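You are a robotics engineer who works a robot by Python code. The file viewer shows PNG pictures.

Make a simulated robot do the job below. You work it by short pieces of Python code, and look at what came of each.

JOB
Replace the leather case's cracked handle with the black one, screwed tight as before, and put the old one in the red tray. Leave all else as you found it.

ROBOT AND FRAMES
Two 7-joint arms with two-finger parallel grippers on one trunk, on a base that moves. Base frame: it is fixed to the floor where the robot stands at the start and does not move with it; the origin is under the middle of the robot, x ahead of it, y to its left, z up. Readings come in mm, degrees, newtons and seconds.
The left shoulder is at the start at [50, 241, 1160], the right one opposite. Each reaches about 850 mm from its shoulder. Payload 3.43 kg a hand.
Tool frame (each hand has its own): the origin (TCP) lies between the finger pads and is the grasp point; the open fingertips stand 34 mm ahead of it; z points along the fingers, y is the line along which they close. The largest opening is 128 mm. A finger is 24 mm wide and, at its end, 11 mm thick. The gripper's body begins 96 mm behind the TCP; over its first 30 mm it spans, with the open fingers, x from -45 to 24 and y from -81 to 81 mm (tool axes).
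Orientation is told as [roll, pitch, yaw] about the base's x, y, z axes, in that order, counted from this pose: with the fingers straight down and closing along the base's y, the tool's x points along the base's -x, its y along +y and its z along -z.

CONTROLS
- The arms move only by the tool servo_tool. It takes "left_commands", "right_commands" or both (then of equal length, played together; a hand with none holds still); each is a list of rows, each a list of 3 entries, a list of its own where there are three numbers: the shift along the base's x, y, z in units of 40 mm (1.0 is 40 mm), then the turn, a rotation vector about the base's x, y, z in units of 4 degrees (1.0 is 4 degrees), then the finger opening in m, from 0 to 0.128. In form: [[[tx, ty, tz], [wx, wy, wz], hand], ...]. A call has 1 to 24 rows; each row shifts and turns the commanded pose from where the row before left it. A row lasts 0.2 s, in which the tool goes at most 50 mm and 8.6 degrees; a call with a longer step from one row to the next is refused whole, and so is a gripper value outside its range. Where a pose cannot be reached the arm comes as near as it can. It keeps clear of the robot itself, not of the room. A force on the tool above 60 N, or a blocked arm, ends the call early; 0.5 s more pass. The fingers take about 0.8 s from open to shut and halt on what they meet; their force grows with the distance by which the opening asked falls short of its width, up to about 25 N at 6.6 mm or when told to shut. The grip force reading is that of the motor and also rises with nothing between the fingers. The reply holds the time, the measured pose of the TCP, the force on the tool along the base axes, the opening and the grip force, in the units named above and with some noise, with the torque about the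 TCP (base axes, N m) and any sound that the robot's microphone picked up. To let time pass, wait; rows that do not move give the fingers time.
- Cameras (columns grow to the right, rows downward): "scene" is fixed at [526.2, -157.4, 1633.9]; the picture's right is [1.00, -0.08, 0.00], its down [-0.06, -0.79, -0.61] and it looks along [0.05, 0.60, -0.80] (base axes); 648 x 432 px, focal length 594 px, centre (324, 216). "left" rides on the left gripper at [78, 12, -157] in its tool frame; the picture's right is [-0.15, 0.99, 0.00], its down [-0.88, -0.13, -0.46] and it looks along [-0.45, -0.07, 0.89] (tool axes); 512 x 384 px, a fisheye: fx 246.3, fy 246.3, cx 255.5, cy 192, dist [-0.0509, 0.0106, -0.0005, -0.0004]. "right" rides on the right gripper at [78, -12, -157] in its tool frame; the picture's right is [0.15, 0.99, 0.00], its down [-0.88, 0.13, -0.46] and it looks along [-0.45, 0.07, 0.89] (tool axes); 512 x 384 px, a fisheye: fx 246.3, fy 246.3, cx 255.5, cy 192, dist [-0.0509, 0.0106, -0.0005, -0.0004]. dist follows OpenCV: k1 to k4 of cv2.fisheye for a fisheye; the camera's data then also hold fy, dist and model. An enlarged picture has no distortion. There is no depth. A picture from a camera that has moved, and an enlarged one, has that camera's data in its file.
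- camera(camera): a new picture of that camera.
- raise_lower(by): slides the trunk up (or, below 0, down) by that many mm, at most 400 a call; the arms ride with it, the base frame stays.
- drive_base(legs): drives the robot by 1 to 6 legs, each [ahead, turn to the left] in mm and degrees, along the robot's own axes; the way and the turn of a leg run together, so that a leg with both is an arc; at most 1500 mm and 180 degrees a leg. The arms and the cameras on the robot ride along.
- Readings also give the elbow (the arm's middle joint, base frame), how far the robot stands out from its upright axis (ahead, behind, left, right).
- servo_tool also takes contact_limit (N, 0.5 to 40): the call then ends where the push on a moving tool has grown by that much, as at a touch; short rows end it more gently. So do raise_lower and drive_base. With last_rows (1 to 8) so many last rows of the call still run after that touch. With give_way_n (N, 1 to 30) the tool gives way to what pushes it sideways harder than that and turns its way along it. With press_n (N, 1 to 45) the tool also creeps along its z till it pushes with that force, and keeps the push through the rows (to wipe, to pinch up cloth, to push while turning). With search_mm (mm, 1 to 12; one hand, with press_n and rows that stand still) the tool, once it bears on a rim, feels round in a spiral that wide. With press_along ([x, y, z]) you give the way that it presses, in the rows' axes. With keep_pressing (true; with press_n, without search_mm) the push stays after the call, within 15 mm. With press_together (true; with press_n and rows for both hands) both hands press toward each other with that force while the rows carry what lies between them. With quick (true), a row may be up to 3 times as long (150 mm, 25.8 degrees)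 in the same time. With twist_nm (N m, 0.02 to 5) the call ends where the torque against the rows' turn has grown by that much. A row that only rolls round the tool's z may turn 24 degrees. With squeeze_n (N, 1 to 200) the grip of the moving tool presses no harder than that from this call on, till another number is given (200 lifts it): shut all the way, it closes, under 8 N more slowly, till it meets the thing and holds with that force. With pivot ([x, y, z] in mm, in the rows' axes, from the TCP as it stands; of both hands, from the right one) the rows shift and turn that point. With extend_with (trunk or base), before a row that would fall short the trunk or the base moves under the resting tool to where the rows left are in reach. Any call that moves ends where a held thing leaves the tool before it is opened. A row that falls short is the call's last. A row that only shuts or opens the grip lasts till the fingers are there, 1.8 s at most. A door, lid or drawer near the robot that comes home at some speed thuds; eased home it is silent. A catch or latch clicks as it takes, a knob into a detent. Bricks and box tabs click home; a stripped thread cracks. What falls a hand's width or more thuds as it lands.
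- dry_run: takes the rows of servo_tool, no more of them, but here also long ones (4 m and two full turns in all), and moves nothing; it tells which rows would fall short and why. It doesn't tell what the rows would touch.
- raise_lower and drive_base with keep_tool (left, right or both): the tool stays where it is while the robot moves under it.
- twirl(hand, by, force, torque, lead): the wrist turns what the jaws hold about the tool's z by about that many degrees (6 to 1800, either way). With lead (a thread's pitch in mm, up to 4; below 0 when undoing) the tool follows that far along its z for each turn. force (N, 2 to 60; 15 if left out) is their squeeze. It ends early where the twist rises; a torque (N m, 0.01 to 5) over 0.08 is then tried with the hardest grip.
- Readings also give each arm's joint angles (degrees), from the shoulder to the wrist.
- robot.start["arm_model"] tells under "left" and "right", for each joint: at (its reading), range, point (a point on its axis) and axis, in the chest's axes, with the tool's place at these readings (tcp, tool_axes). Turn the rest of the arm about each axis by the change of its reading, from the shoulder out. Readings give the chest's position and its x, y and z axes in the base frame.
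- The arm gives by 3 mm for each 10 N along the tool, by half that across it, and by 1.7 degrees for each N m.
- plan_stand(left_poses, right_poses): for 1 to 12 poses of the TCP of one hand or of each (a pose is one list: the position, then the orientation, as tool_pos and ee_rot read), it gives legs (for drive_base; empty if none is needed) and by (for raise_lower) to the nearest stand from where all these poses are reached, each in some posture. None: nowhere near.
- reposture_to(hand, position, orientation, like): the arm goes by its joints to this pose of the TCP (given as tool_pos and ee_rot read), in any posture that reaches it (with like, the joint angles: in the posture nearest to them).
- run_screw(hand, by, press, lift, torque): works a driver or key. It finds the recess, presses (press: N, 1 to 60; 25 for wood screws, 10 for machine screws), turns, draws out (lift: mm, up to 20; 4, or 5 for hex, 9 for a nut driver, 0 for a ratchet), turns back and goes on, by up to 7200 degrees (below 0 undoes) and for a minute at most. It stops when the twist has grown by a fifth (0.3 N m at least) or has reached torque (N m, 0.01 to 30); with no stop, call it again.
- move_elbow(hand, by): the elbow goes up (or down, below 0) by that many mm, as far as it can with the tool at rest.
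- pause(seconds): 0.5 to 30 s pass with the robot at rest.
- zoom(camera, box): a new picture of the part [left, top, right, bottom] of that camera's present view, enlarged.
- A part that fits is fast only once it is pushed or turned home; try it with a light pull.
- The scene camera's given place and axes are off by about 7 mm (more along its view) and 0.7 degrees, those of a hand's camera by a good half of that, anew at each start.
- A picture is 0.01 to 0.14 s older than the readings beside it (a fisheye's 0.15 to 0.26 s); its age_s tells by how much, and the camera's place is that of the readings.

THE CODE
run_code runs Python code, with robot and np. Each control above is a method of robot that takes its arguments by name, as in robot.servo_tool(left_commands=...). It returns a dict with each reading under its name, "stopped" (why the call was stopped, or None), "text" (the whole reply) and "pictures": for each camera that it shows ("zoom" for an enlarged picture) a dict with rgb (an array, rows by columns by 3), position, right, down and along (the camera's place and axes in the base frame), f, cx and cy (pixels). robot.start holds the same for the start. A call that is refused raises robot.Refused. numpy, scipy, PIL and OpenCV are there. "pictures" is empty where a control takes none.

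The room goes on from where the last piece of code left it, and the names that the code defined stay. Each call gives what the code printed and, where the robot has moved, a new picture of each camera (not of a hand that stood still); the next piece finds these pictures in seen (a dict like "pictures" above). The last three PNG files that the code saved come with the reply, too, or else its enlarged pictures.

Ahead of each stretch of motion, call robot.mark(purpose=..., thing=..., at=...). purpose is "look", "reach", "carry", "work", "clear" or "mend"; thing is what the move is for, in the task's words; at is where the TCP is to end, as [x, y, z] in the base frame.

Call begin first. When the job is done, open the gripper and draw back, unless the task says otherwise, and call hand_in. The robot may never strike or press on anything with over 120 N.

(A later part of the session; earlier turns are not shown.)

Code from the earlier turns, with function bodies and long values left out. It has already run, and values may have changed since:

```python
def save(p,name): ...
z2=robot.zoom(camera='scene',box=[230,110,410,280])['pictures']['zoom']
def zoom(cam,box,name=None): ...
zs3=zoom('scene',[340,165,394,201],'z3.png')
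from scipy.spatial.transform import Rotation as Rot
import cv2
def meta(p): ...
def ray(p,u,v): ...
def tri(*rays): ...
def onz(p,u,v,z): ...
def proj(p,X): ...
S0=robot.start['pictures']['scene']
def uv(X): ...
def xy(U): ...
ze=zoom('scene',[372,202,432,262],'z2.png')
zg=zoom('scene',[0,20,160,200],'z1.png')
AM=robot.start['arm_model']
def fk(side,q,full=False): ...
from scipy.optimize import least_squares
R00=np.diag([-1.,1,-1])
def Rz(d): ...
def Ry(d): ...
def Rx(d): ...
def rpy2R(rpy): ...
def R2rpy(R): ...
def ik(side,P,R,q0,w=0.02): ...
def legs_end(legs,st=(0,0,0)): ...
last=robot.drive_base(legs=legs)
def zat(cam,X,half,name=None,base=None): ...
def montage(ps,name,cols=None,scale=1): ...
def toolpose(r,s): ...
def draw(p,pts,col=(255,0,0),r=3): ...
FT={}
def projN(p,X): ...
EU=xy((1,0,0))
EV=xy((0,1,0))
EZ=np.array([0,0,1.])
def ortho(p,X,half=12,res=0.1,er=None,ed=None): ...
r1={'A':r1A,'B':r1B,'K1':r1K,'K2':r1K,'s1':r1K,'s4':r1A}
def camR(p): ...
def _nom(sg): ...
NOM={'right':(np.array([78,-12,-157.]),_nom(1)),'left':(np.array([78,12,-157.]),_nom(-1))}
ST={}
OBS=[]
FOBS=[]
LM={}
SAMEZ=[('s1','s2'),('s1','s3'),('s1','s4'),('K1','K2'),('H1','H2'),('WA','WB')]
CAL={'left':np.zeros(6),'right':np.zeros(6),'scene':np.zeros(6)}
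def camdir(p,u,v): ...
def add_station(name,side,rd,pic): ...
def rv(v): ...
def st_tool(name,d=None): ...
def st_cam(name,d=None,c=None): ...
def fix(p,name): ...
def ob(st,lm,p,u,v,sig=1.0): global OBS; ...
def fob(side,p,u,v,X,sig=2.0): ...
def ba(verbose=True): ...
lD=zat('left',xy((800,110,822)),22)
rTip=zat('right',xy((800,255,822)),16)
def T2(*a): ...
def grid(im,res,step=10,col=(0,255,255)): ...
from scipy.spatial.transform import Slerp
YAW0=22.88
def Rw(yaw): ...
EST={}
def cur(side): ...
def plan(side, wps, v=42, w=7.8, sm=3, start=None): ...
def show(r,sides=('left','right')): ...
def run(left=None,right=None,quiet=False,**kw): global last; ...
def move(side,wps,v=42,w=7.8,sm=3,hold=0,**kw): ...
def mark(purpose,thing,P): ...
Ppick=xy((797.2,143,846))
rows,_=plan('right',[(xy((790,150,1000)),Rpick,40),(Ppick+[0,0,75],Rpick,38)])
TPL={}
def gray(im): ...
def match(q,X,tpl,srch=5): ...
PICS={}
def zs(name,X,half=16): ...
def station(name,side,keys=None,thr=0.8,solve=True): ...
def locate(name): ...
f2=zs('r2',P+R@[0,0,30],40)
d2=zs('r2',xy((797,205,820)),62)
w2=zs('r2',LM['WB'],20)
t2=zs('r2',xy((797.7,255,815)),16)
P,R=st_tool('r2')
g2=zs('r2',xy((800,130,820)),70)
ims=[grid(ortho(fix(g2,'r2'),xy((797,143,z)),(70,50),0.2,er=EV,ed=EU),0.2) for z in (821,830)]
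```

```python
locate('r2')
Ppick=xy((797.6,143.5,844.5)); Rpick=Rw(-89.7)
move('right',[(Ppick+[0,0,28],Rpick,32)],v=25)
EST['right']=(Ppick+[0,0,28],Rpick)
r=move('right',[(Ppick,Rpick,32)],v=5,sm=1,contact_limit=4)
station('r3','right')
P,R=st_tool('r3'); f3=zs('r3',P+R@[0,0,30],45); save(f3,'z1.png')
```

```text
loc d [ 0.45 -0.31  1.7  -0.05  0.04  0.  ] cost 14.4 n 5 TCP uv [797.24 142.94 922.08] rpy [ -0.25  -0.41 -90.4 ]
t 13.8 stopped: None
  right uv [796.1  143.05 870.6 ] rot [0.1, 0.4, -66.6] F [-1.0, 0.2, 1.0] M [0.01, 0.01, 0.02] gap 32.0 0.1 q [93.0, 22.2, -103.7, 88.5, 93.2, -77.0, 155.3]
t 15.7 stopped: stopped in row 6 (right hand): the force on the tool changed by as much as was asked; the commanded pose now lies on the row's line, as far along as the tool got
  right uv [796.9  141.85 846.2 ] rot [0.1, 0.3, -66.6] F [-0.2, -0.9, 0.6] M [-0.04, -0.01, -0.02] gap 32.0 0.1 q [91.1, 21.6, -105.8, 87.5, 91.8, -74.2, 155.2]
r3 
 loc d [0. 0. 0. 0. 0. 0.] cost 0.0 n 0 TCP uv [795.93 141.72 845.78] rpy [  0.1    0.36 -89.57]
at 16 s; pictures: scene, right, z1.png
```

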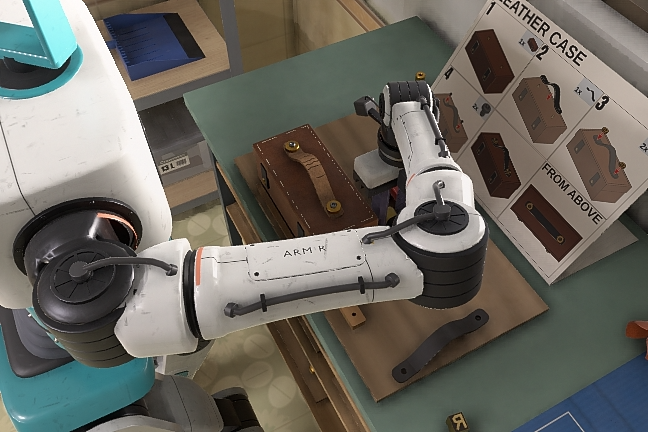

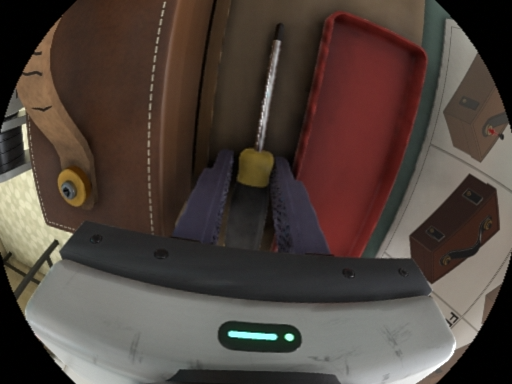

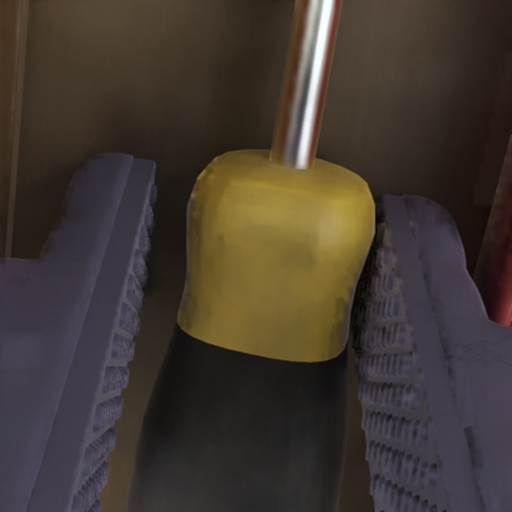

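```python
def row(d=(0,0,0),w=(0,0,0),g=0): return [[float(a)/40 for a in d],[float(a)/4 for a in w],g/1000]
r=run(right=[row((0,0,0),g=0),row(0.8*EU,g=0),row(0.8*EU,g=0),row(g=0),row(g=0)],squeeze_n=200)
rd_pick=last; station('r4','right'); Pp,Rp=st_tool('r4')
f4=zs('r4',Pp+Rp@[0,0,30],45); t4=zs('r4',xy((797.7,255,815)),20); montage([f4,t4],'z1.png')
Rho=Rz(YAW0+25)@Ry(-90)@R00; Pho=xy((785,235,1075))
rows,o=plan('right',[(Pp+[0,0,110],None,0),(xy((790,170,1030)),Slerp([0,1],Rot.from_matrix([Rp,Rho]))(0.2).as_matrix(),0),(Pho,Rho,0)])
print(len(rows),robot.dry_run(right_commands=rows)['text'])
for P,R,g in o: print(uv(P),'tip',uv(P+R@[120,0,32]),'cam',uv(P+R@[100,0,-157]))
```

```text
t 17.1 stopped: None
  right uv [797.89 144.47 848.  ] rot [0.1, 0.3, -66.6] F [-0.38, -0.85, 0.0] M [-0.04, 0.01, 0.02] gap 27.2 25.2 q [91.0, 21.3, -105.7, 86.9, 91.9, -74.4, 154.9]
r4 
 loc d [0. 0. 0. 0. 0. 0.] cost 0.0 n 0 TCP uv [797.58 143.96 847.33] rpy [  0.12   0.33 -89.55]
22 every row is in reach
[797.58 143.96 847.33] tip [796.11 264.14 816.01] cam [ 795.98  243.06 1004.89]
[797.58 143.96 861.28] tip [796.11 264.14 829.97] cam [ 795.98  243.06 1018.85]
[797.58 143.96 889.2 ] tip [796.11 264.14 857.89] cam [ 795.98  243.06 1046.77]
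[797.3  144.9  928.47] tip [794.88 264.83 896.31] cam [ 792.9   245.04 1085.32]
[796.31 148.33 960.75] tip [790.49 267.24 925.4 ] cam [ 781.57  252.01 1114.64]
[794.58 154.25 986.05] tip [783.32 270.91 944.94] cam [ 761.98  262.91 1133.63]
[ 792.4   161.75 1006.96] tip [775.1  274.67 958.24] cam [ 737.55  274.48 1144.55]
[ 790.77  168.4  1022.58] tip [768.48 276.68 965.99] cam [ 714.39  282.69 1148.09]
[ 789.74  174.11 1032.31] tip [763.6  276.92 967.74] cam [ 692.96  287.41 1143.87]
[ 789.32  178.88 1036.15] tip [760.55 275.51 963.63] cam [ 673.64  288.67 1132.14]
[ 788.96  183.56 1039.38] tip [758.81 273.39 959.1 ] cam [ 656.23  287.36 1118.48]
[ 788.6   188.23 1042.62] tip [758.36 270.78 954.9 ] cam [ 640.98  283.7  1103.81]
[ 788.24  192.91 1045.86] tip [759.2  267.83 951.16] cam [ 628.17  277.84 1088.46]
[ 787.88  197.59 1049.1 ] tip [761.31 264.66 948.01] cam [ 618.03  269.97 1072.76]
[ 787.52  202.26 1052.34] tip [764.63 261.43 945.57] cam [ 610.72  260.32 1057.07]
[ 787.16  206.94 1055.57] tip [769.11 258.27 943.94] cam [ 606.4   249.16 1041.73]
[ 786.8   211.62 1058.81] tip [774.65 255.35 943.21] cam [ 605.11  236.77 1027.08]
[ 786.44  216.29 1062.05] tip [781.14 252.78 943.45] cam [ 606.89  223.48 1013.46]
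[ 786.08  220.97 1065.29] tip [788.47 250.71 944.73] cam [ 611.7   209.61 1001.17]
[ 785.72  225.65 1068.52] tip [796.48 249.26 947.07] cam [619.43 195.5  990.5 ]
[ 785.36  230.32 1071.76] tip [805.02 248.55 950.5 ] cam [629.94 181.5  981.7 ]
[ 785.12  233.44 1073.92] tip [810.94 248.53 953.38] cam [638.4  172.39 976.99]
[ 785.  235. 1075.] tip [813.94 248.67 955.  ] cam [643.04 167.95 975.  ]
at 17 s; pictures: scene, right, z1.png
```

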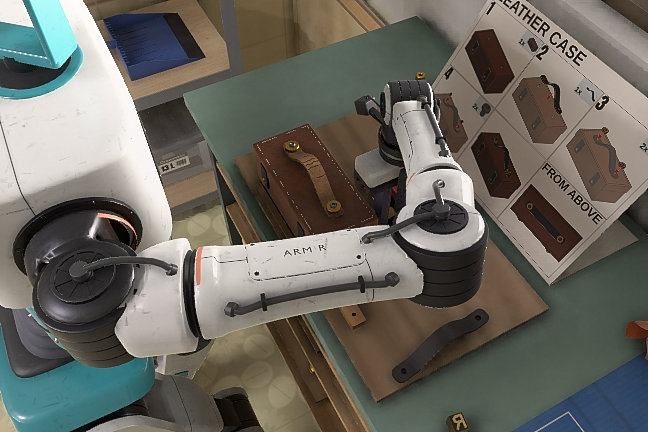

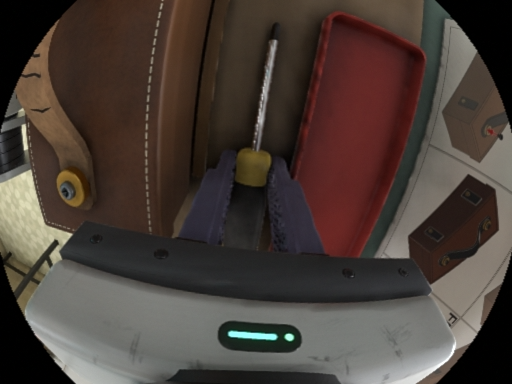

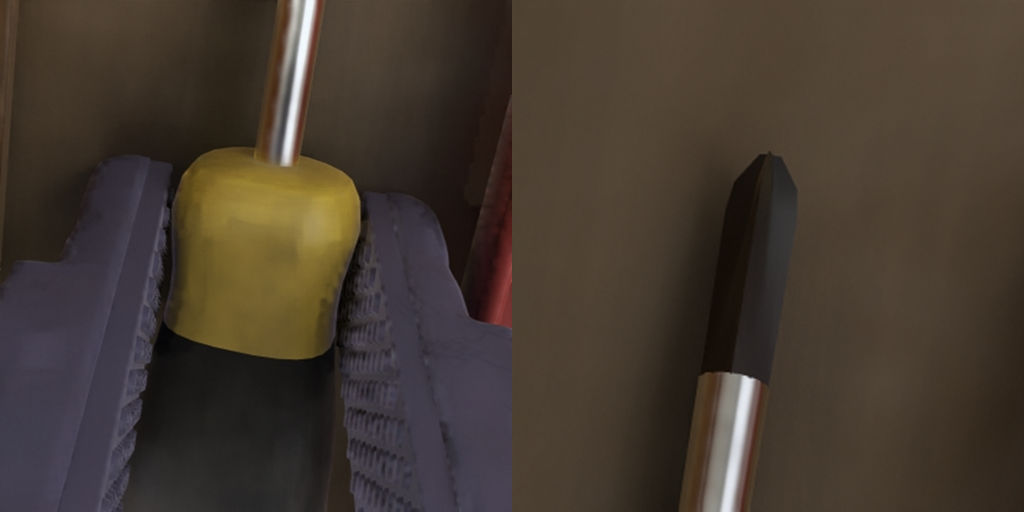

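```python
PHI=25
Rho=Rz(YAW0+PHI)@Ry(-87)@R00; Pho=xy((780,240,1072))
ax=Pho+Rho@[0,0,26]; print(uv(ax))
side_dir=Rz(YAW0+PHI)@[0,1,0]
PLpre=ax+[0,0,56+25]+70*side_dir
for yw in (PHI+90,PHI-90):
    rl,o=plan('left',[(PLpre,Rw(yw),60),(ax+[0,0,56],None,60)])
    print(yw,len(rl),robot.dry_run(left_commands=rl)['text'])
    P0_,R0_=cur('left')
    big=[row(PLpre-P0_,(0,0,yw),60),row(LM['WB']+[0,0,185]-PLpre,g=60)]
    print('  toB',robot.dry_run(left_commands=big)['text'])
rng=np.random.default_rng(0)
def chest(): return np.array(last['chest position']),np.array(last['chest axes']).T
def sols(side,P,R,n=40):
    C,Rc=chest(); out=[]; rg=np.array(AM[side]['range']); mid=rg.mean(1); half=(rg[:,1]-rg[:,0])/2
    for i in range(n):
        def f(q):
            p,r=fk(side,q)
            return np.r_[p-Rc.T@(P-C),300*Rot.from_matrix(r@(Rc.T@R).T).as_rotvec(),2*((q-mid)/half)**3]
        s=least_squares(f,rng.uniform(rg[:,0],rg[:,1]),bounds=(rg[:,0],rg[:,1]),max_nfev=80)
        if np.linalg.norm(s.fun[:6])<1 and not any(np.abs(s.x-o).max()<15 for o in out): out.append(s.x)
    for q in out: print('   ',q.round(0),uv(C+Rc@fk(side,q,True)[2][3]).round(0))
    return out
for yw in (PHI+90,PHI-90):
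    print(yw); sols('left',PLpre,Rw(yw),25)
print('B'); _=sols('left',LM['WB']+[0,0,185],Rw(0),25)
```

```text
[ 803.48  251.09 1070.64]
115 19 left hand would fall short: row 13, 14, 15, 16, 17, 18, 19 (row 13: joint 2 at its end (1 is at the shoulder); short by 3.0 mm and 1.0 degrees; another posture of the arm reaches the last pose; with extend_with the robot looks for a place from which the rows are in reach)
  toB left hand would fall short: row 1, 2 (row 1: joint 2 at its end (1 is at the shoulder); short by 64.0 mm and 24.0 degrees; another posture of the arm reaches the last pose; with extend_with the robot looks for a place from which the rows are in reach)
-65 13 left hand would fall short: row 9, 10, 11, 12, 13 (row 9: joint 2 at its end (1 is at the shoulder); short by 31.0 mm and 7.0 degrees; another posture of the arm reaches the last pose; with extend_with the robot looks for a place from which the rows are in reach)
  toB left hand would fall short: row 1, 2 (row 1: joint 2 at its end (1 is at the shoulder); short by 65.0 mm and 15.0 degrees; another posture of the arm reaches the last pose; with extend_with the robot looks for a place from which the rows are in reach)
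115
    [ 128.   20. -105.   79.  -55.   97.   -9.] [ 594.  552. 1342.]
    [ 132.   19. -110.   79.  129.  -94.  169.] [ 585.  547. 1356.]
-65
    [ 137.   17. -119.   79.  -44.   89.  165.] [ 570.  535. 1376.]
    [ 124.   21.  -99.   79.  121. -100.   -6.] [ 604.  555. 1326.]
B
    [ 122.    0.  -97.   83.  -58.   88. -100.] [ 624.  445. 1322.]
    [118.   1. -92.  83. 118. -92.  82.] [ 634.  446. 1305.]
at 17 s; pictures: scene
```

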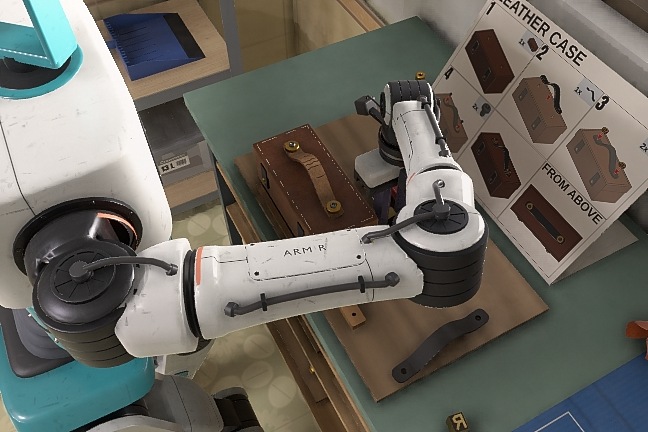

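```python
mark('carry','screwdriver',Pho)
move('right',[(Pp+[0,0,105],None,0,35),(xy((790,170,1030)),Slerp([0,1],Rot.from_matrix([Rp,Rho]))(0.2).as_matrix(),0),(Pho,Rho,0)])
print(uv(last['right_elbow']),last['chest position'])
C,Rc=chest(); q0=np.array(last['left_joint angles']); q1=np.array([128,24,-105,82,-55,97,-9.])
for t in np.linspace(0,1,9):
    p,r,pts=fk('left',q0+t*(q1-q0),True); print(uv(C+Rc@p).round(0),r[:,2],uv(C+Rc@pts[3]).round(0))
```

```text
t 22.2 stopped: None
  right uv [ 780.48  242.38 1070.  ] rot [3.1, -87.0, 44.8] F [0.5, 0.2, -0.9] M [0.0, 0.0, -0.04] gap 27.2 25.3 q [116.4, 11.6, -130.7, 134.7, -1.7, -88.1, 132.4]
[ 646.02  -67.88 1283.9 ] [202.5, 322.1, 1161.0]
[ 604.  548. 1144.] [-0.  0. -1.] [ 359.  717. 1337.]
[ 615.  577. 1139.] [ 0.07 -0.25 -0.97] [ 336.  750. 1272.]
[ 636.  579. 1123.] [ 0.1  -0.47 -0.88] [ 349.  768. 1206.]
[ 667.  553. 1109.] [ 0.06 -0.63 -0.78] [ 393.  770. 1156.]
[ 699.  502. 1104.] [-0.04 -0.69 -0.72] [ 456.  755. 1135.]
[ 723.  439. 1109.] [-0.15 -0.66 -0.74] [ 522.  725. 1149.]
[ 738.  381. 1116.] [-0.21 -0.52 -0.83] [ 574.  683. 1195.]
[ 750.  344. 1125.] [-0.17 -0.29 -0.94] [ 599.  630. 1262.]
[ 770.  336. 1146.] [-0.02 -0.01 -1.  ] [ 591.  571. 1336.]
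at 22 s; pictures: scene, right
```

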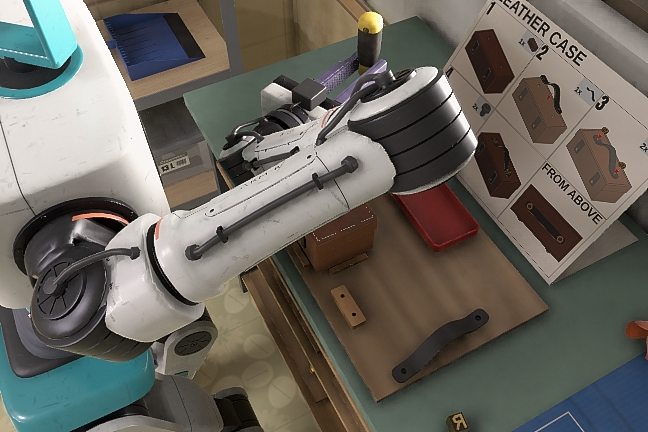

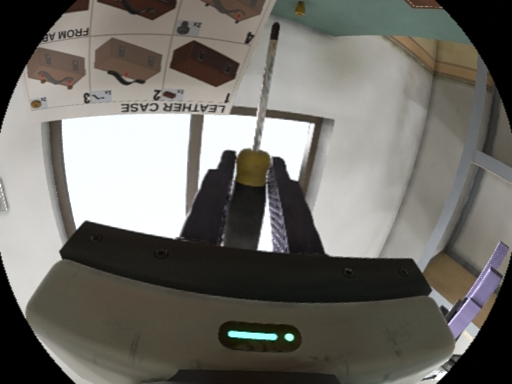

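```python
station('r5','right',keys=[])
P5,R5=st_tool('r5'); ax=P5+R5@[0,0,26]
sD=zs('scene',ax+[0,0,45],36)
station('l2','left',keys=['s1','s3','s4'])
lD2=zs('l2',ax+[0,0,0],60)
PLpre=ax+[0,0,100]+115*side_dir
mark('reach','screwdriver handle',ax+[0,0,56])
last=robot.reposture_to(hand='left',position=[float(a) for a in PLpre],orientation=[0,0,YAW0+PHI+90],like=[128,26,-105,82,-55,97,-9]); EST.pop('left',None); show(last)
station('l3','left')
lD3=zs('l3',ax+[0,0,40],55)
montage([sD,lD3],'z1.png')
```

```text
r5 
 loc d [0. 0. 0. 0. 0. 0.] cost 0.0 n 0 TCP uv [ 780.52  242.42 1070.8 ] rpy [  4.04 -86.97  20.98]
l2 s1:0.95[-0.47 -0.81] s3:0.97[-0.46 -0.84]
 loc d [ 0.09  0.62 -0.07  0.02 -0.01  0.02] cost 2.0 n 2 TCP uv [ 605.12  548.81 1143.94] rpy [-0.   -0.1   0.16]
Traceback (most recent call last):
  File "code25", line 9, in <module>
    last=robot.reposture_to(hand='left',position=[float(a) for a in PLpre],orientation=[0,0,YAW0+PHI+90],like=[128,26,-105,82,-55,97,-9]); EST.pop('left',None); show(last)
Refused: it found no way there; nothing moved
at 22 s; pictures: scene, 107_zoom.png, 108_zoom.png, 109_zoom.png
```

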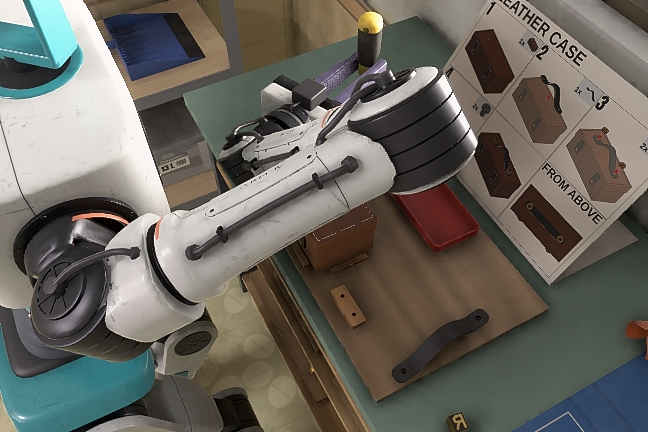

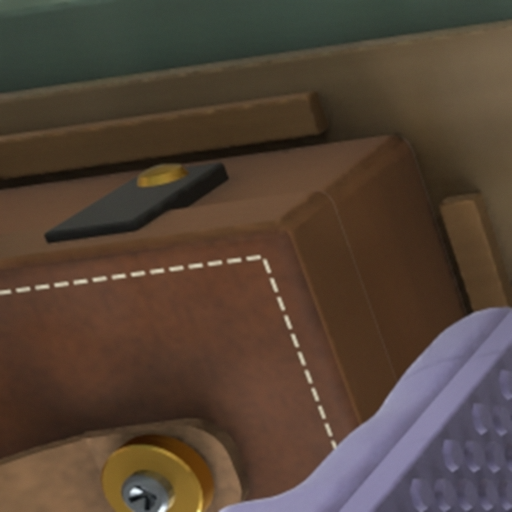

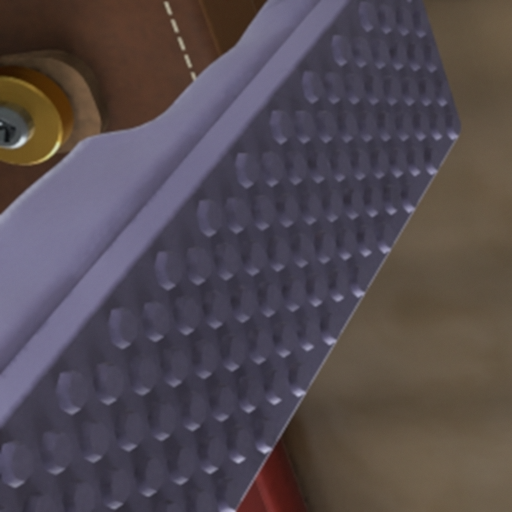

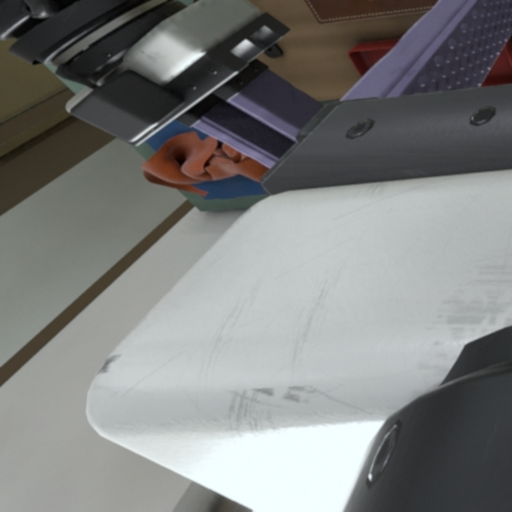

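```python
C,Rc=chest(); q0=np.array(last['left_joint angles'])
done=False
for off,dz in ((150,75),(180,65),(220,60)):
    PLpre=ax+[0,0,dz]+off*side_dir+15*EU
    for like0 in ([120,30,-98,82,-60,97,-9.],[110,35,-88,82,-68,100,-9.]):
        q1,e=ik('left',Rc.T@(PLpre-C),Rc.T@Rw(PHI+90),like0)
        zmin=min((C+Rc@fk('left',q0+t*(q1-q0))[0])[2] for t in np.linspace(0,1,21))
        print(off,dz,uv(PLpre),q1.round(0),round(e,1),round(zmin))
        try:
            last=robot.reposture_to(hand='left',position=[float(a) for a in PLpre],orientation=[0,0,YAW0+PHI+90],like=[float(a) for a in q1]); done=True; break
        except robot.Refused as ex: print(ex)
    if done: break
if done:
    EST.pop('left',None); show(last); print(last['text'])
    station('l3','left')
    lD3=zs('l3',ax+[0,0,10],70)
    montage([sD,lD3],'z1.png')
```

```text
150 75 [ 754.94  389.15 1144.42] [125.  35. -98.  90. -61. 102.  -8.] 0.0 1100
it found no way there; nothing moved
150 75 [ 754.94  389.15 1144.42] [117.  35. -87.  90. -67. 107.  -5.] 0.0 1098
it found no way there; nothing moved
180 65 [ 742.13  416.28 1134.42] [125.  40. -99.  96. -62. 102.  -9.] 0.0 1097
it found no way there; nothing moved
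180 65 [ 742.13  416.28 1134.42] [117.  41. -87.  96. -67. 107.  -6.] 0.0 1094
t 28.1 stopped: None
  left uv [ 741.69  417.21 1135.1 ] rot [0.3, -0.1, 137.8] F [-0.6, -1.2, -0.2] M [0.01, 0.02, 0.03] gap 127.8 0.0 q [118.0, 40.7, -89.1, 95.7, -66.2, 106.5, -6.5]
  right uv [ 780.66  242.3  1070.1 ] rot [4.0, -86.9, 43.8] F [0.0, -0.4, -1.3] M [-0.02, 0.01, -0.02] gap 27.0 25.2 q [116.4, 11.7, -130.7, 134.7, -1.6, -88.1, 132.5]
t: 28.1
left_tool_pos: [524.4, 670.2, 1135.1]
left_ee_rot: [0.3, -0.1, 137.8]
left_contact_force: [-0.6, -1.2, -0.2]
left_moment: [0.01, 0.02, 0.03]
left_finger_gap: 127.8
left_gripper_force: 0.0
left_joint angles: [118.0, 40.7, -89.1, 95.7, -66.2, 106.5, -6.5]
left_elbow: [282.5, 821.3, 1276.6]
right_tool_pos: [627.6, 523.7, 1070.1]
right_ee_rot: [4.0, -86.9, 43.8]
right_contact_force: [0.0, -0.4, -1.3]
right_moment: [-0.02, 0.01, -0.02]
right_finger_gap: 27.0
right_gripper_force: 25.2
right_joint angles: [116.4, 11.7, -130.7, 134.7, -1.6, -88.1, 132.5]
right_elbow: [620.2, 188.5, 1285.7]
trunk travel left (down, up): [-332.0, 69.0]
robot x, y, heading: [201.8, 321.6, 23.0]
stands out: [512.0, 280.0, 490.0, 362.0]
chest position: [202.5, 322.1, 1160.8]
chest axes: [[0.9205, 0.3909, -0.0001], [-0.3909, 0.9205, 0.0], [0.0001, 0.0001, 1.0]]
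l3 s3:0.99[-1.83  2.34] s4:0.97[-1.68  3.42]
 loc d [ 2.19 -1.63 -0.3  -0.08 -0.11 -0.06] cost 48.9 n 2 TCP uv [ 743.87  414.83 1135.13] rpy [  0.17   0.02 114.94]
at 28 s; pictures: scene, left, z1.png
```

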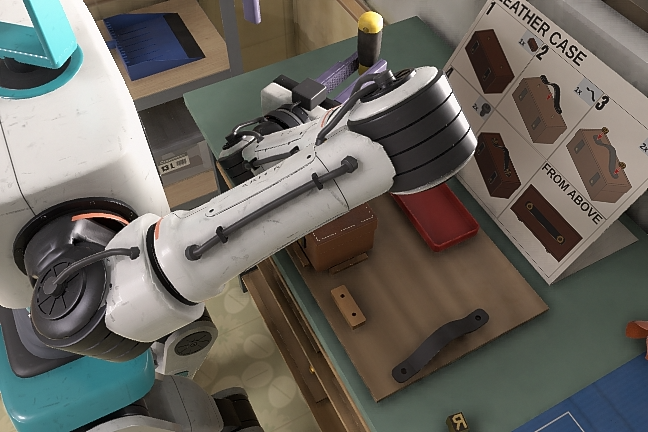

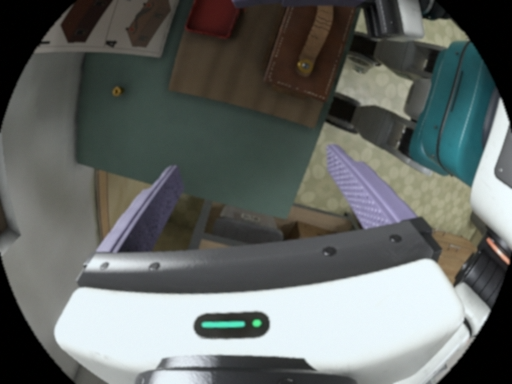

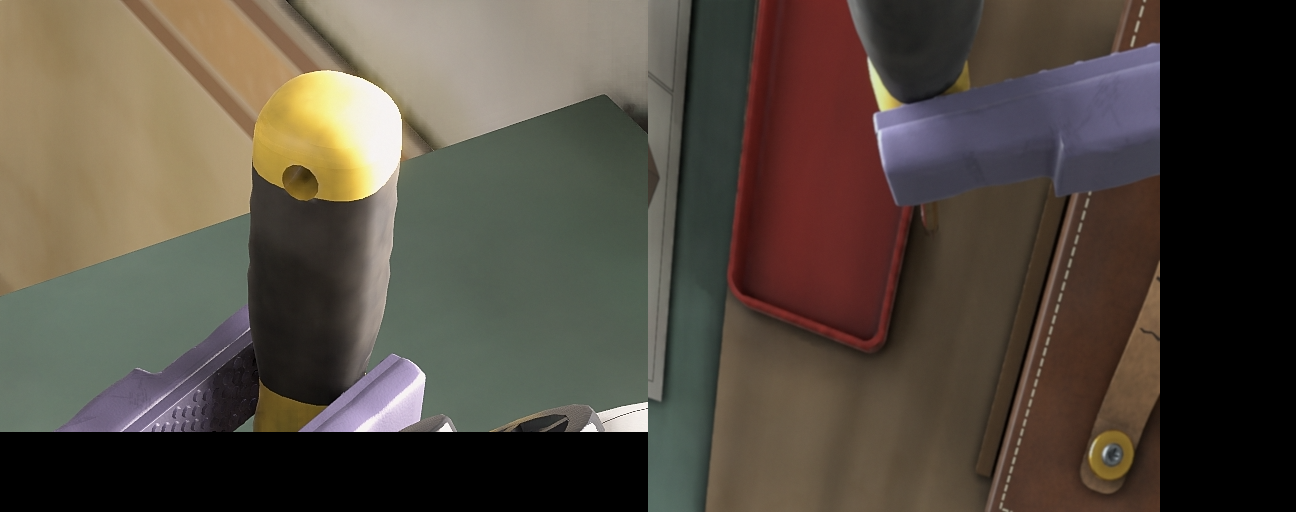

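```python
def edge_circle(q,X,r,rng=1.2,res=0.05,ang=None,fixr=False,chan=None,sign=0):
    # fit a circle in the level plane through X
    X=np.array(X,float)
    for it in range(2):
        o=ortho(q,X,r+rng+1,res).astype(np.float32); o=cv2.GaussianBlur(o,(0,0),1.5); c=o.shape[0]//2
        A_=np.radians(np.arange(0,360,3) if ang is None else ang); rr=np.arange(r-rng,r+rng,res)
        mx=(c-np.outer(np.sin(A_),rr)/res).astype(np.float32); my=(c-np.outer(np.cos(A_),rr)/res).astype(np.float32)
        pr=cv2.remap(o,mx,my,cv2.INTER_LINEAR)
        if chan is not None: pr=chan(pr)[...,None]
        g=np.gradient(pr,axis=1); g=np.linalg.norm(g,axis=2) if sign==0 else sign*g.sum(2)
        re=rr[g.argmax(1)]
        pts=np.stack([re*np.cos(A_),re*np.sin(A_)],1)
        s=least_squares(lambda p:np.r_[np.linalg.norm(pts-p[:2],axis=1)-p[2],(p[2]-r)*(50 if fixr else 0.01)],[0,0,r],loss='cauchy' if not fixr else 'soft_l1',f_scale=0.08)
        X=X+EU*s.x[0]+EV*s.x[1]; r=s.x[2]
    return X,r,float(np.median(np.abs(s.fun)))
w3=zs('l3',LM['WA'],16); X,r_,e=edge_circle(fix(w3,'l3'),LM['WA'],12); print(uv(X),r_,e)
ob('l3','WA',w3,*proj(fix(w3,'l3'),X),1.5)
ba()
t3=zs('l3',ax+[0,0,-118],16); t5=zs('r5',P5+R5@[112,0,33],20); n5=zs('r5',P5+R5@[0,0,30],45)
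montage([t3,t5,n5,grid(ortho(fix(w3,'l3'),LM['WA'],16,0.0625),0.0625,6)],'z1.png',2)
```

```text
[694.34 299.13 902.83] 11.289398252777033 0.11466007090452912
cost 111.9 dof 86
left [-4.2   1.25 -1.9   0.09  0.07 -0.37] +- [0.32 0.28 0.32 0.06 0.08 0.06]
right [-4.92  3.72  2.71 -0.06 -0.05 -0.04] +- [0.28 0.25 0.29 0.06 0.07 0.06]
scene [-2.38  1.94 -7.69 -0.2   0.44 -0.45] +- [2.33 1.73 2.13 0.14 0.14 0.08]
H1 [675.31 -96.65 811.72] +- [0.53 0.58 0.71]
H2 [820.27 -76.99 811.64] +- [0.61 0.58 0.72]
K1 [654.22  12.37 819.26] +- [0.43 0.47 0.62]
K2 [654.01  48.48 819.25] +- [0.41 0.44 0.62]
WA [693.04 299.65 902.83] +- [0.32 0.31 0.54]
WB [693.73 152.98 902.85] +- [0.35 0.35 0.53]
s1 [646.22 112.6  892.51] +- [0.36 0.38 0.52]
s2 [741.96 113.37 892.58] +- [0.38 0.37 0.53]
s3 [644.57 339.35 892.69] +- [0.3  0.29 0.52]
s4 [740.8  340.8  892.48] +- [0.34 0.34 0.54]
r2 [-0.09  0.01  1.7  -0.06  0.06 -0.01]
r3 [0. 0. 0. 0. 0. 0.]
r4 [0. 0. 0. 0. 0. 0.]
r5 [0. 0. 0. 0. 0. 0.]
l2 [ 0.04  0.54 -0.11  0.02 -0.    0.03]
l3 [ 1.   -0.98 -0.16 -0.05 -0.06 -0.04]
 res left [-12.  64.  34.] [0.09 2.26]
 res right [ 12.  -19.5  34. ] [2.54 0.43]
at 28 s; pictures: z1.png
```

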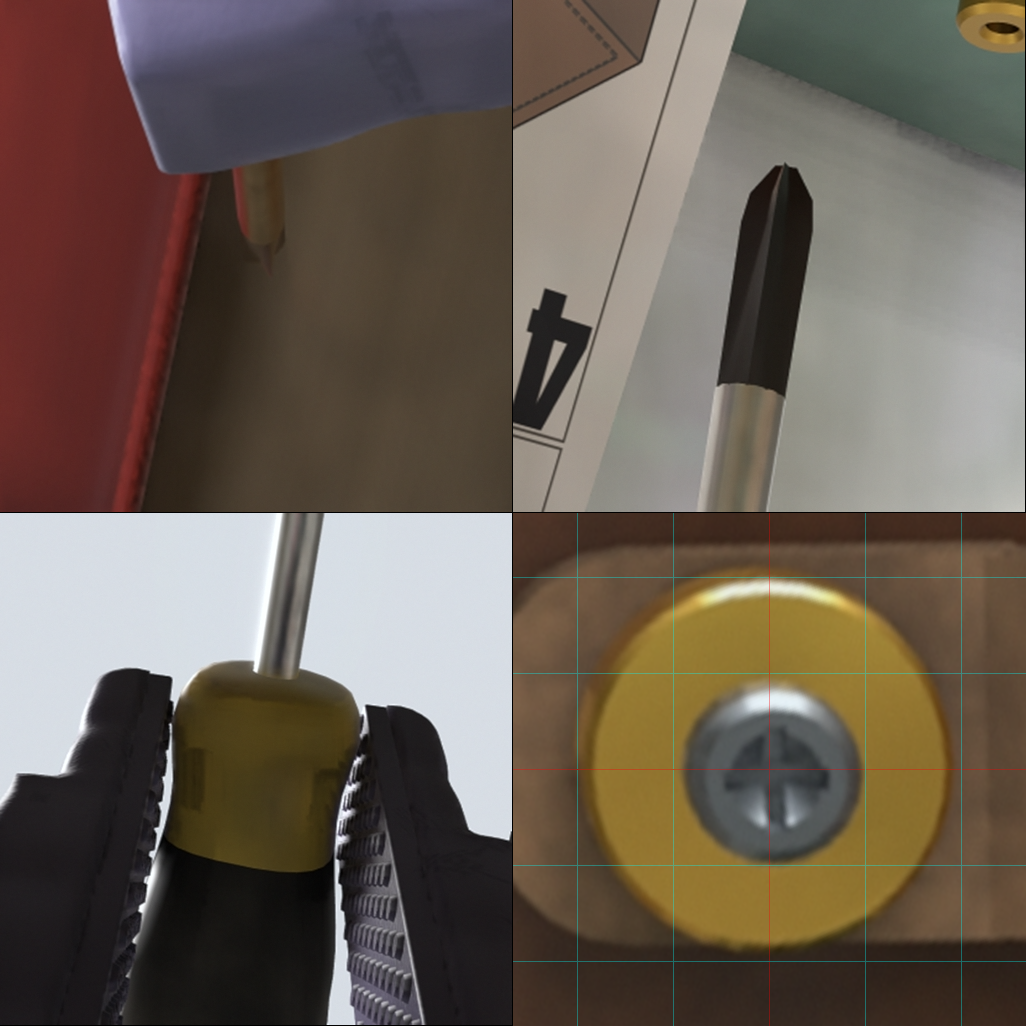

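```python
def T3(*a): return tri(*[ray(fix(p,s),u,v) for s,p,u,v in a])
def intool(st,X):
    P,R=st_tool(st); return R.T@(X-P)
tipw,e=T3(('l3',t3,269,274),('r5',t5,273,165)); print(uv(tipw),e,intool('r5',tipw))
X,e=T3(('l3',t3,263,238),('r5',t5,238.5,389)); print(uv(X),e,intool('r5',X))
def ontool(st_view,p,u,v,st,axis,val):
    o,d=ray(fix(p,st_view),u,v); P,R=st_tool(st); o=R.T@(o-P); d=R.T@d; return o+d*(val-o[axis])/d[axis]
print('hole',ontool('scene',sD,300,182,'r5',0,-72.4))
print('right fingertip from l3',ontool('l3',lD3,226,114,'r5',0,-12),' from scene',ontool('scene',sD,393,354,'r5',0,-12))
P5,R5=st_tool('r5')
ims=[]
for s,p in (('scene',sD),('l3',lD3),('r5',zs('r5',P5+R5@[-30,0,26],50))):
    q=fix(p,s); c=np.array([tipw[0],tipw[1],P5[2]+40]); n=np.cross(c-q['position'],EZ); n/=np.linalg.norm(n); print(R5.T@n)
    ims.append(grid(ortho(q,c,(30,65),0.15,er=n,ed=-EZ),0.15,5))
montage(ims,'z1.png')
```

```text
[802.36 254.85 949.53] [0.89, 0.89] [119.78   1.45  31.42]
[802.54 255.23 964.96] [1.24, 1.24] [104.36   1.78  30.92]
hole [-72.4  -11.4   -7.34]
right fingertip from l3 [-12.    14.99  35.5 ]  from scene [-12.   -20.9   26.91]
[-0.03 -0.84  0.54]
[ 0.05  0.02 -1.  ]
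[-0.01 -1.    0.05]
at 28 s; pictures: z1.png
```

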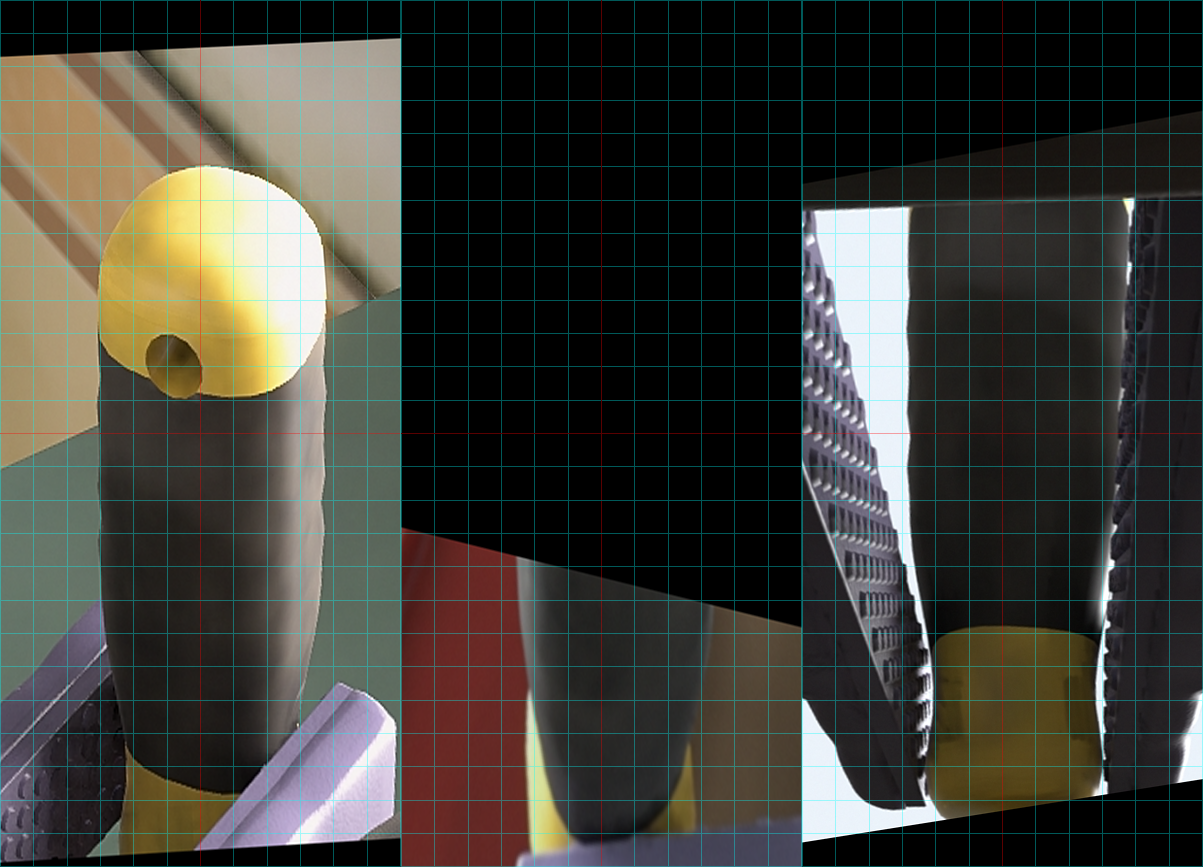

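```python
P,R=st_tool('l0'); q=fix(zg,'scene')
print([proj(q,P+R@[x,64,34]) for x in (12,-12)],meta(zg))
print(meta(sD)); q=fix(sD,'scene'); print(proj(q,P5+R5@[-12,-13.6,34]),proj(q,P5+R5@[-72.4,0,8.6]))
C,Rc=chest()
for s in ('left','right'):
    p,r=fk(s,last[s+'_joint angles']); print(s,C+Rc@p-last[s+'_tool_pos'],np.degrees(Rot.from_matrix(Rc@r@rpy2R(last[s+'_ee_rot']).T).as_rotvec()))
Pl,Rl=st_tool('l3')
a=zoom('scene',[335,20,425,80]); b=zoom('scene',[215,0,305,60])
montage([draw(fix(a,'scene'),[P5+R5@[-12,-13.6,34],P5+R5@[-12,13.6,34],P5+R5@[-12,13.6,0],P5+R5@[-12,-13.6,0],P5+R5@[-72.4,0,8.6]]),draw(fix(b,'scene'),[Pl+Rl@[x,y,34] for x in (12,-12) for y in (64,75,-64,-75)]),draw(fix(zg,'scene'),[P+R@[x,y,34] for x in (12,-12) for y in (64,75,-64,-75)])],'z1.png',2)
print(meta(a))
```

```text
[array([227.8 , 265.21]), array([275.27, 262.05])] {'position': array([ 526.2, -157.4, 1633.9]), 'right': array([ 1.  , -0.08,  0.  ]), 'down': array([-0.06, -0.79, -0.61]), 'along': array([ 0.05,  0.6 , -0.8 ]), 'f': 1424.3, 'cx': 777.6, 'cy': 470.4, 'age_s': 0.098}
{'position': array([ 526.2, -157.4, 1633.9]), 'right': array([ 1.  , -0.08,  0.  ]), 'down': array([-0.06, -0.79, -0.61]), 'along': array([ 0.05,  0.6 , -0.8 ]), 'f': 3560.7, 'cx': 48.0, 'cy': 1296.0, 'age_s': 0.08}
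[384.12 328.63] [298.54 132.27]
left [ 0.7  -0.53 -0.88] [ 0.13 -0.18  0.03]
right [-0.51 -1.61 -0.45] [-0.02  0.06 -0.06]
{'position': array([ 526.2, -157.4, 1633.9]), 'right': array([ 1.  , -0.08,  0.  ]), 'down': array([-0.06, -0.79, -0.61]), 'along': array([ 0.05,  0.6 , -0.8 ]), 'f': 4272.9, 'cx': -79.2, 'cy': 1411.2, 'age_s': 0.09}
at 28 s; pictures: z1.png
```

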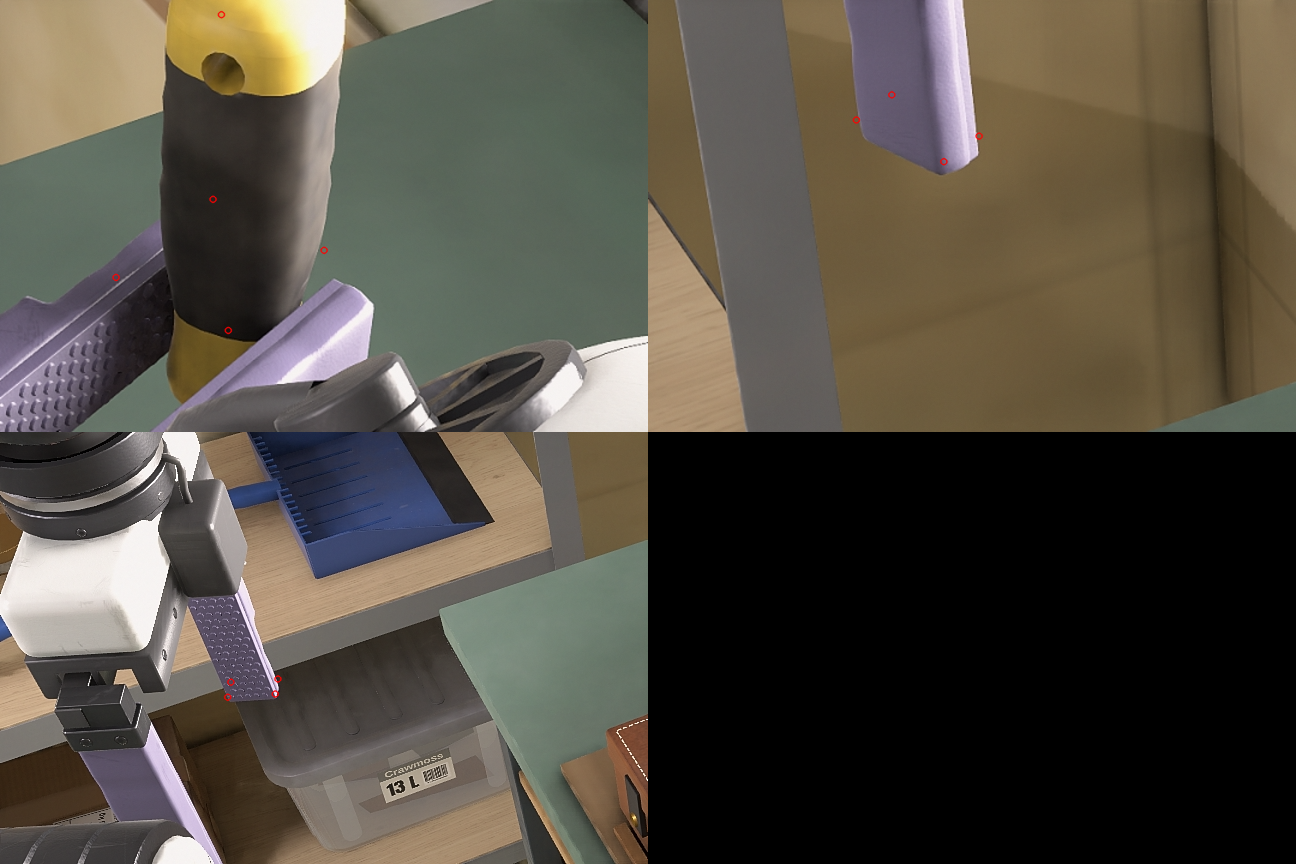

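```python
XOBS=[]; FP=np.array([0.5,0.,0.])
def xob(view,tgt,p,u,v,X,sig=2.0):
    d=camdir(p,u,v); XOBS.append((view,tgt,np.array(X,float),d[:2]/d[2],p['f']/sig))
def fpt(X,fp): return X+np.array([np.sign(X[0])*fp[1],np.sign(X[1])*fp[0],fp[2]])
def ba(verbose=True):
    global FP
    used={o[0] for o in OBS}|{o[0] for o in XOBS}|{o[1] for o in XOBS}
    sts=[s for s in ST if s in used]; lms=sorted({o[1] for o in OBS})
    for l in lms:
        if l not in LM:
            rs=[]
            for o in OBS:
                if o[1]==l:
                    c,R=st_cam(o[0]); d=R@np.r_[o[2],1]; rs.append((c,d/np.linalg.norm(d)))
            LM[l]=tri(*rs)[0]
    x0=np.concatenate([CAL['left'],CAL['right'],CAL['scene']]+[ST[s]['d'] for s in sts]+[LM[l] for l in lms]+[FP])
    def un(x):
        cal={'left':x[:6],'right':x[6:12],'scene':x[12:18]}
        ds={s:x[18+6*i:24+6*i] for i,s in enumerate(sts)}; k=18+6*len(sts)
        return cal,ds,{l:x[k+3*i:k+3*i+3] for i,l in enumerate(lms)}
    def f(x):
        cal,ds,L=un(x); r=[]; fp=x[-3:]
        cams={s:st_cam(s,ds[s],cal[ST[s]['side']]) for s in sts}; cams['scene']=st_cam('scene',None,cal['scene'])
        for s,l,n,w in OBS:
            o,R=cams[s]; c=R.T@(L[l]-o); r.append((c[:2]/c[2]-n)*w)
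        mt={s:(NOM[s][0]+cal[s][:3],rv(cal[s][3:])@NOM[s][1]) for s in NOM}
        for s,X,n,w in FOBS:
            c=mt[s][1].T@(fpt(X,fp)-mt[s][0]); r.append((c[:2]/c[2]-n)*w)
        for s,t,X,n,w in XOBS:
            P,Rt=st_tool(t,ds[t]); o,R=cams[s]; c=R.T@(P+Rt@fpt(X,fp)-o); r.append((c[:2]/c[2]-n)*w)
        for s in ('left','right'): r.append(cal[s]/[3,3,3,.3,.3,.3])
        r.append(cal['scene']/[6,6,6,.5,.5,.5]); r.append(fp/[2,1,0.3])
        for s in sts: r.append(ds[s]/[.65,.65,.65,.07,.07,.07])
        r.append([(L[a][2]-L[b][2])/0.15 for a,b in SAMEZ if a in L and b in L])
        r.append(np.concatenate([(L[l]-LM[l])/200 for l in lms]))
        return np.concatenate(r)
    s=least_squares(f,x0,method='lm'); cal,ds,L=un(s.x); FP=s.x[-3:]
    CAL.update(cal); LM.update(L)
    for k in sts: ST[k]['d']=ds[k]
    if verbose:
        sd=np.sqrt(np.diag(np.linalg.inv(s.jac.T@s.jac))); cs,dd,Ls=un(sd)
        print('cost',round(2*s.cost,1),'dof',len(s.fun)-len(s.x)-3*len(lms),'FP',FP,sd[-3:])
        for k in cal: print(k,cal[k],'+-',cs[k])
        for l in lms: print(l,uv(L[l]),'+-',Ls[l])
        for k in sts[-8:]: print(k,ds[k])
        for i,o in enumerate(OBS+FOBS+XOBS):
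            e=s.fun[2*i:2*i+2]
            if np.abs(e).max()>2.3: print(' res',o[0],o[1],e)
fob('right',n5,172,162,(12,-13.5,34)); fob('right',n5,367,192,(12,13.5,34))
fob('right',f3,156,161,(12,-16,34)); fob('right',f3,384,195,(12,16,34))
xob('scene','l0',zg,229,269,(12,64,34),1.2); xob('scene','l0',zg,277,266.5,(-12,64,34),1.2)
xob('scene','r5',a,335,279,(-12,-13.5,34)); xob('l3','r5',lD3,226,114,(-12,13.5,34))
print([ (x,y,proj(fix(b,'scene'),Pl+Rl@[x,y,34])) for x in (12,-12) for y in (64,)])
xob('scene','l3',b,978.5-648,153,(12,64,34))
ob('l3','tip5',t3,269,274,3); ob('r5','tip5',t5,273,165,2)
ba()
```

```text
[(12, 64, array([331.16, 136.13])), (-12, 64, array([243.87,  94.92]))]
cost 107.1 dof 105 FP [ 1.09 -0.02 -0.15] [0.11 0.07 0.27]
left [-2.64  1.62 -4.89  0.12 -0.07 -0.34] +- [0.32 0.29 0.48 0.06 0.07 0.06]
right [-3.58  3.63 -0.76 -0.05 -0.09 -0.02] +- [0.31 0.26 0.48 0.07 0.08 0.06]
scene [-4.19  3.22 -2.98 -0.28  0.36 -0.46] +- [1.79 1.42 1.54 0.11 0.1  0.08]
H1 [674.89 -96.22 815.8 ] +- [0.54 0.56 0.75]
H2 [819.88 -76.66 815.76] +- [0.63 0.56 0.76]
K1 [653.77  12.77 823.29] +- [0.44 0.45 0.66]
K2 [653.54  48.87 823.28] +- [0.42 0.43 0.66]
WA [692.46 299.85 906.82] +- [0.33 0.31 0.55]
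WB [693.18 153.39 906.85] +- [0.36 0.34 0.54]
s1 [645.68 113.03 896.5 ] +- [0.37 0.37 0.54]
s2 [741.46 113.77 896.58] +- [0.39 0.36 0.56]
s3 [644.07 339.55 896.62] +- [0.32 0.3  0.55]
s4 [740.18 340.86 896.48] +- [0.35 0.34 0.56]
tip5 [802.18 253.46 946.73] +- [0.48 0.49 0.54]
r0 [ 0.3   0.31 -0.06  0.03 -0.   -0.04]
l0 [-0.83 -0.16  0.2   0.01 -0.01  0.02]
r1 [-0.02  0.41 -0.87  0.03  0.02  0.09]
l1 [-0.39  0.68 -0.17  0.   -0.03  0.08]
r2 [-0.11 -0.77  2.32 -0.04  0.05  0.02]
r5 [ 0.66 -0.31 -1.23  0.04  0.07 -0.02]
l2 [ 0.25  0.53 -0.05  0.02 -0.02  0.05]
l3 [ 0.18 -0.73 -0.11 -0.05 -0.06 -0.1 ]
at 28 s; pictures: none, as the robot has not moved
```

```python
P5,R5=st_tool('r5'); tipw=LM['tip5']; print(intool('r5',tipw))
print('hole',ontool('scene',sD,300,182,'r5',1,-1.5))
h5=zs('r5',P5+R5@[-30,0,26],50)
ims=[]
for s,p in (('scene',sD),('l3',lD3),('r5',h5)):
    q=fix(p,s); c=np.array([tipw[0],tipw[1],P5[2]+40]); n=np.cross(c-q['position'],EZ); n/=np.linalg.norm(n); print(R5.T@n)
    ims.append(grid(ortho(q,c,(30,65),0.15,er=n,ed=-EZ),0.15,5))
montage(ims,'z1.png'); print(uv(P5))
```

```text
[121.39   0.81  30.56]
hole [-67.51  -1.5    5.  ]
[-0.03 -0.85  0.53]
[ 0.05  0.02 -1.  ]
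[-0.01 -1.    0.05]
[ 781.02  241.88 1069.56]
at 28 s; pictures: z1.png
```

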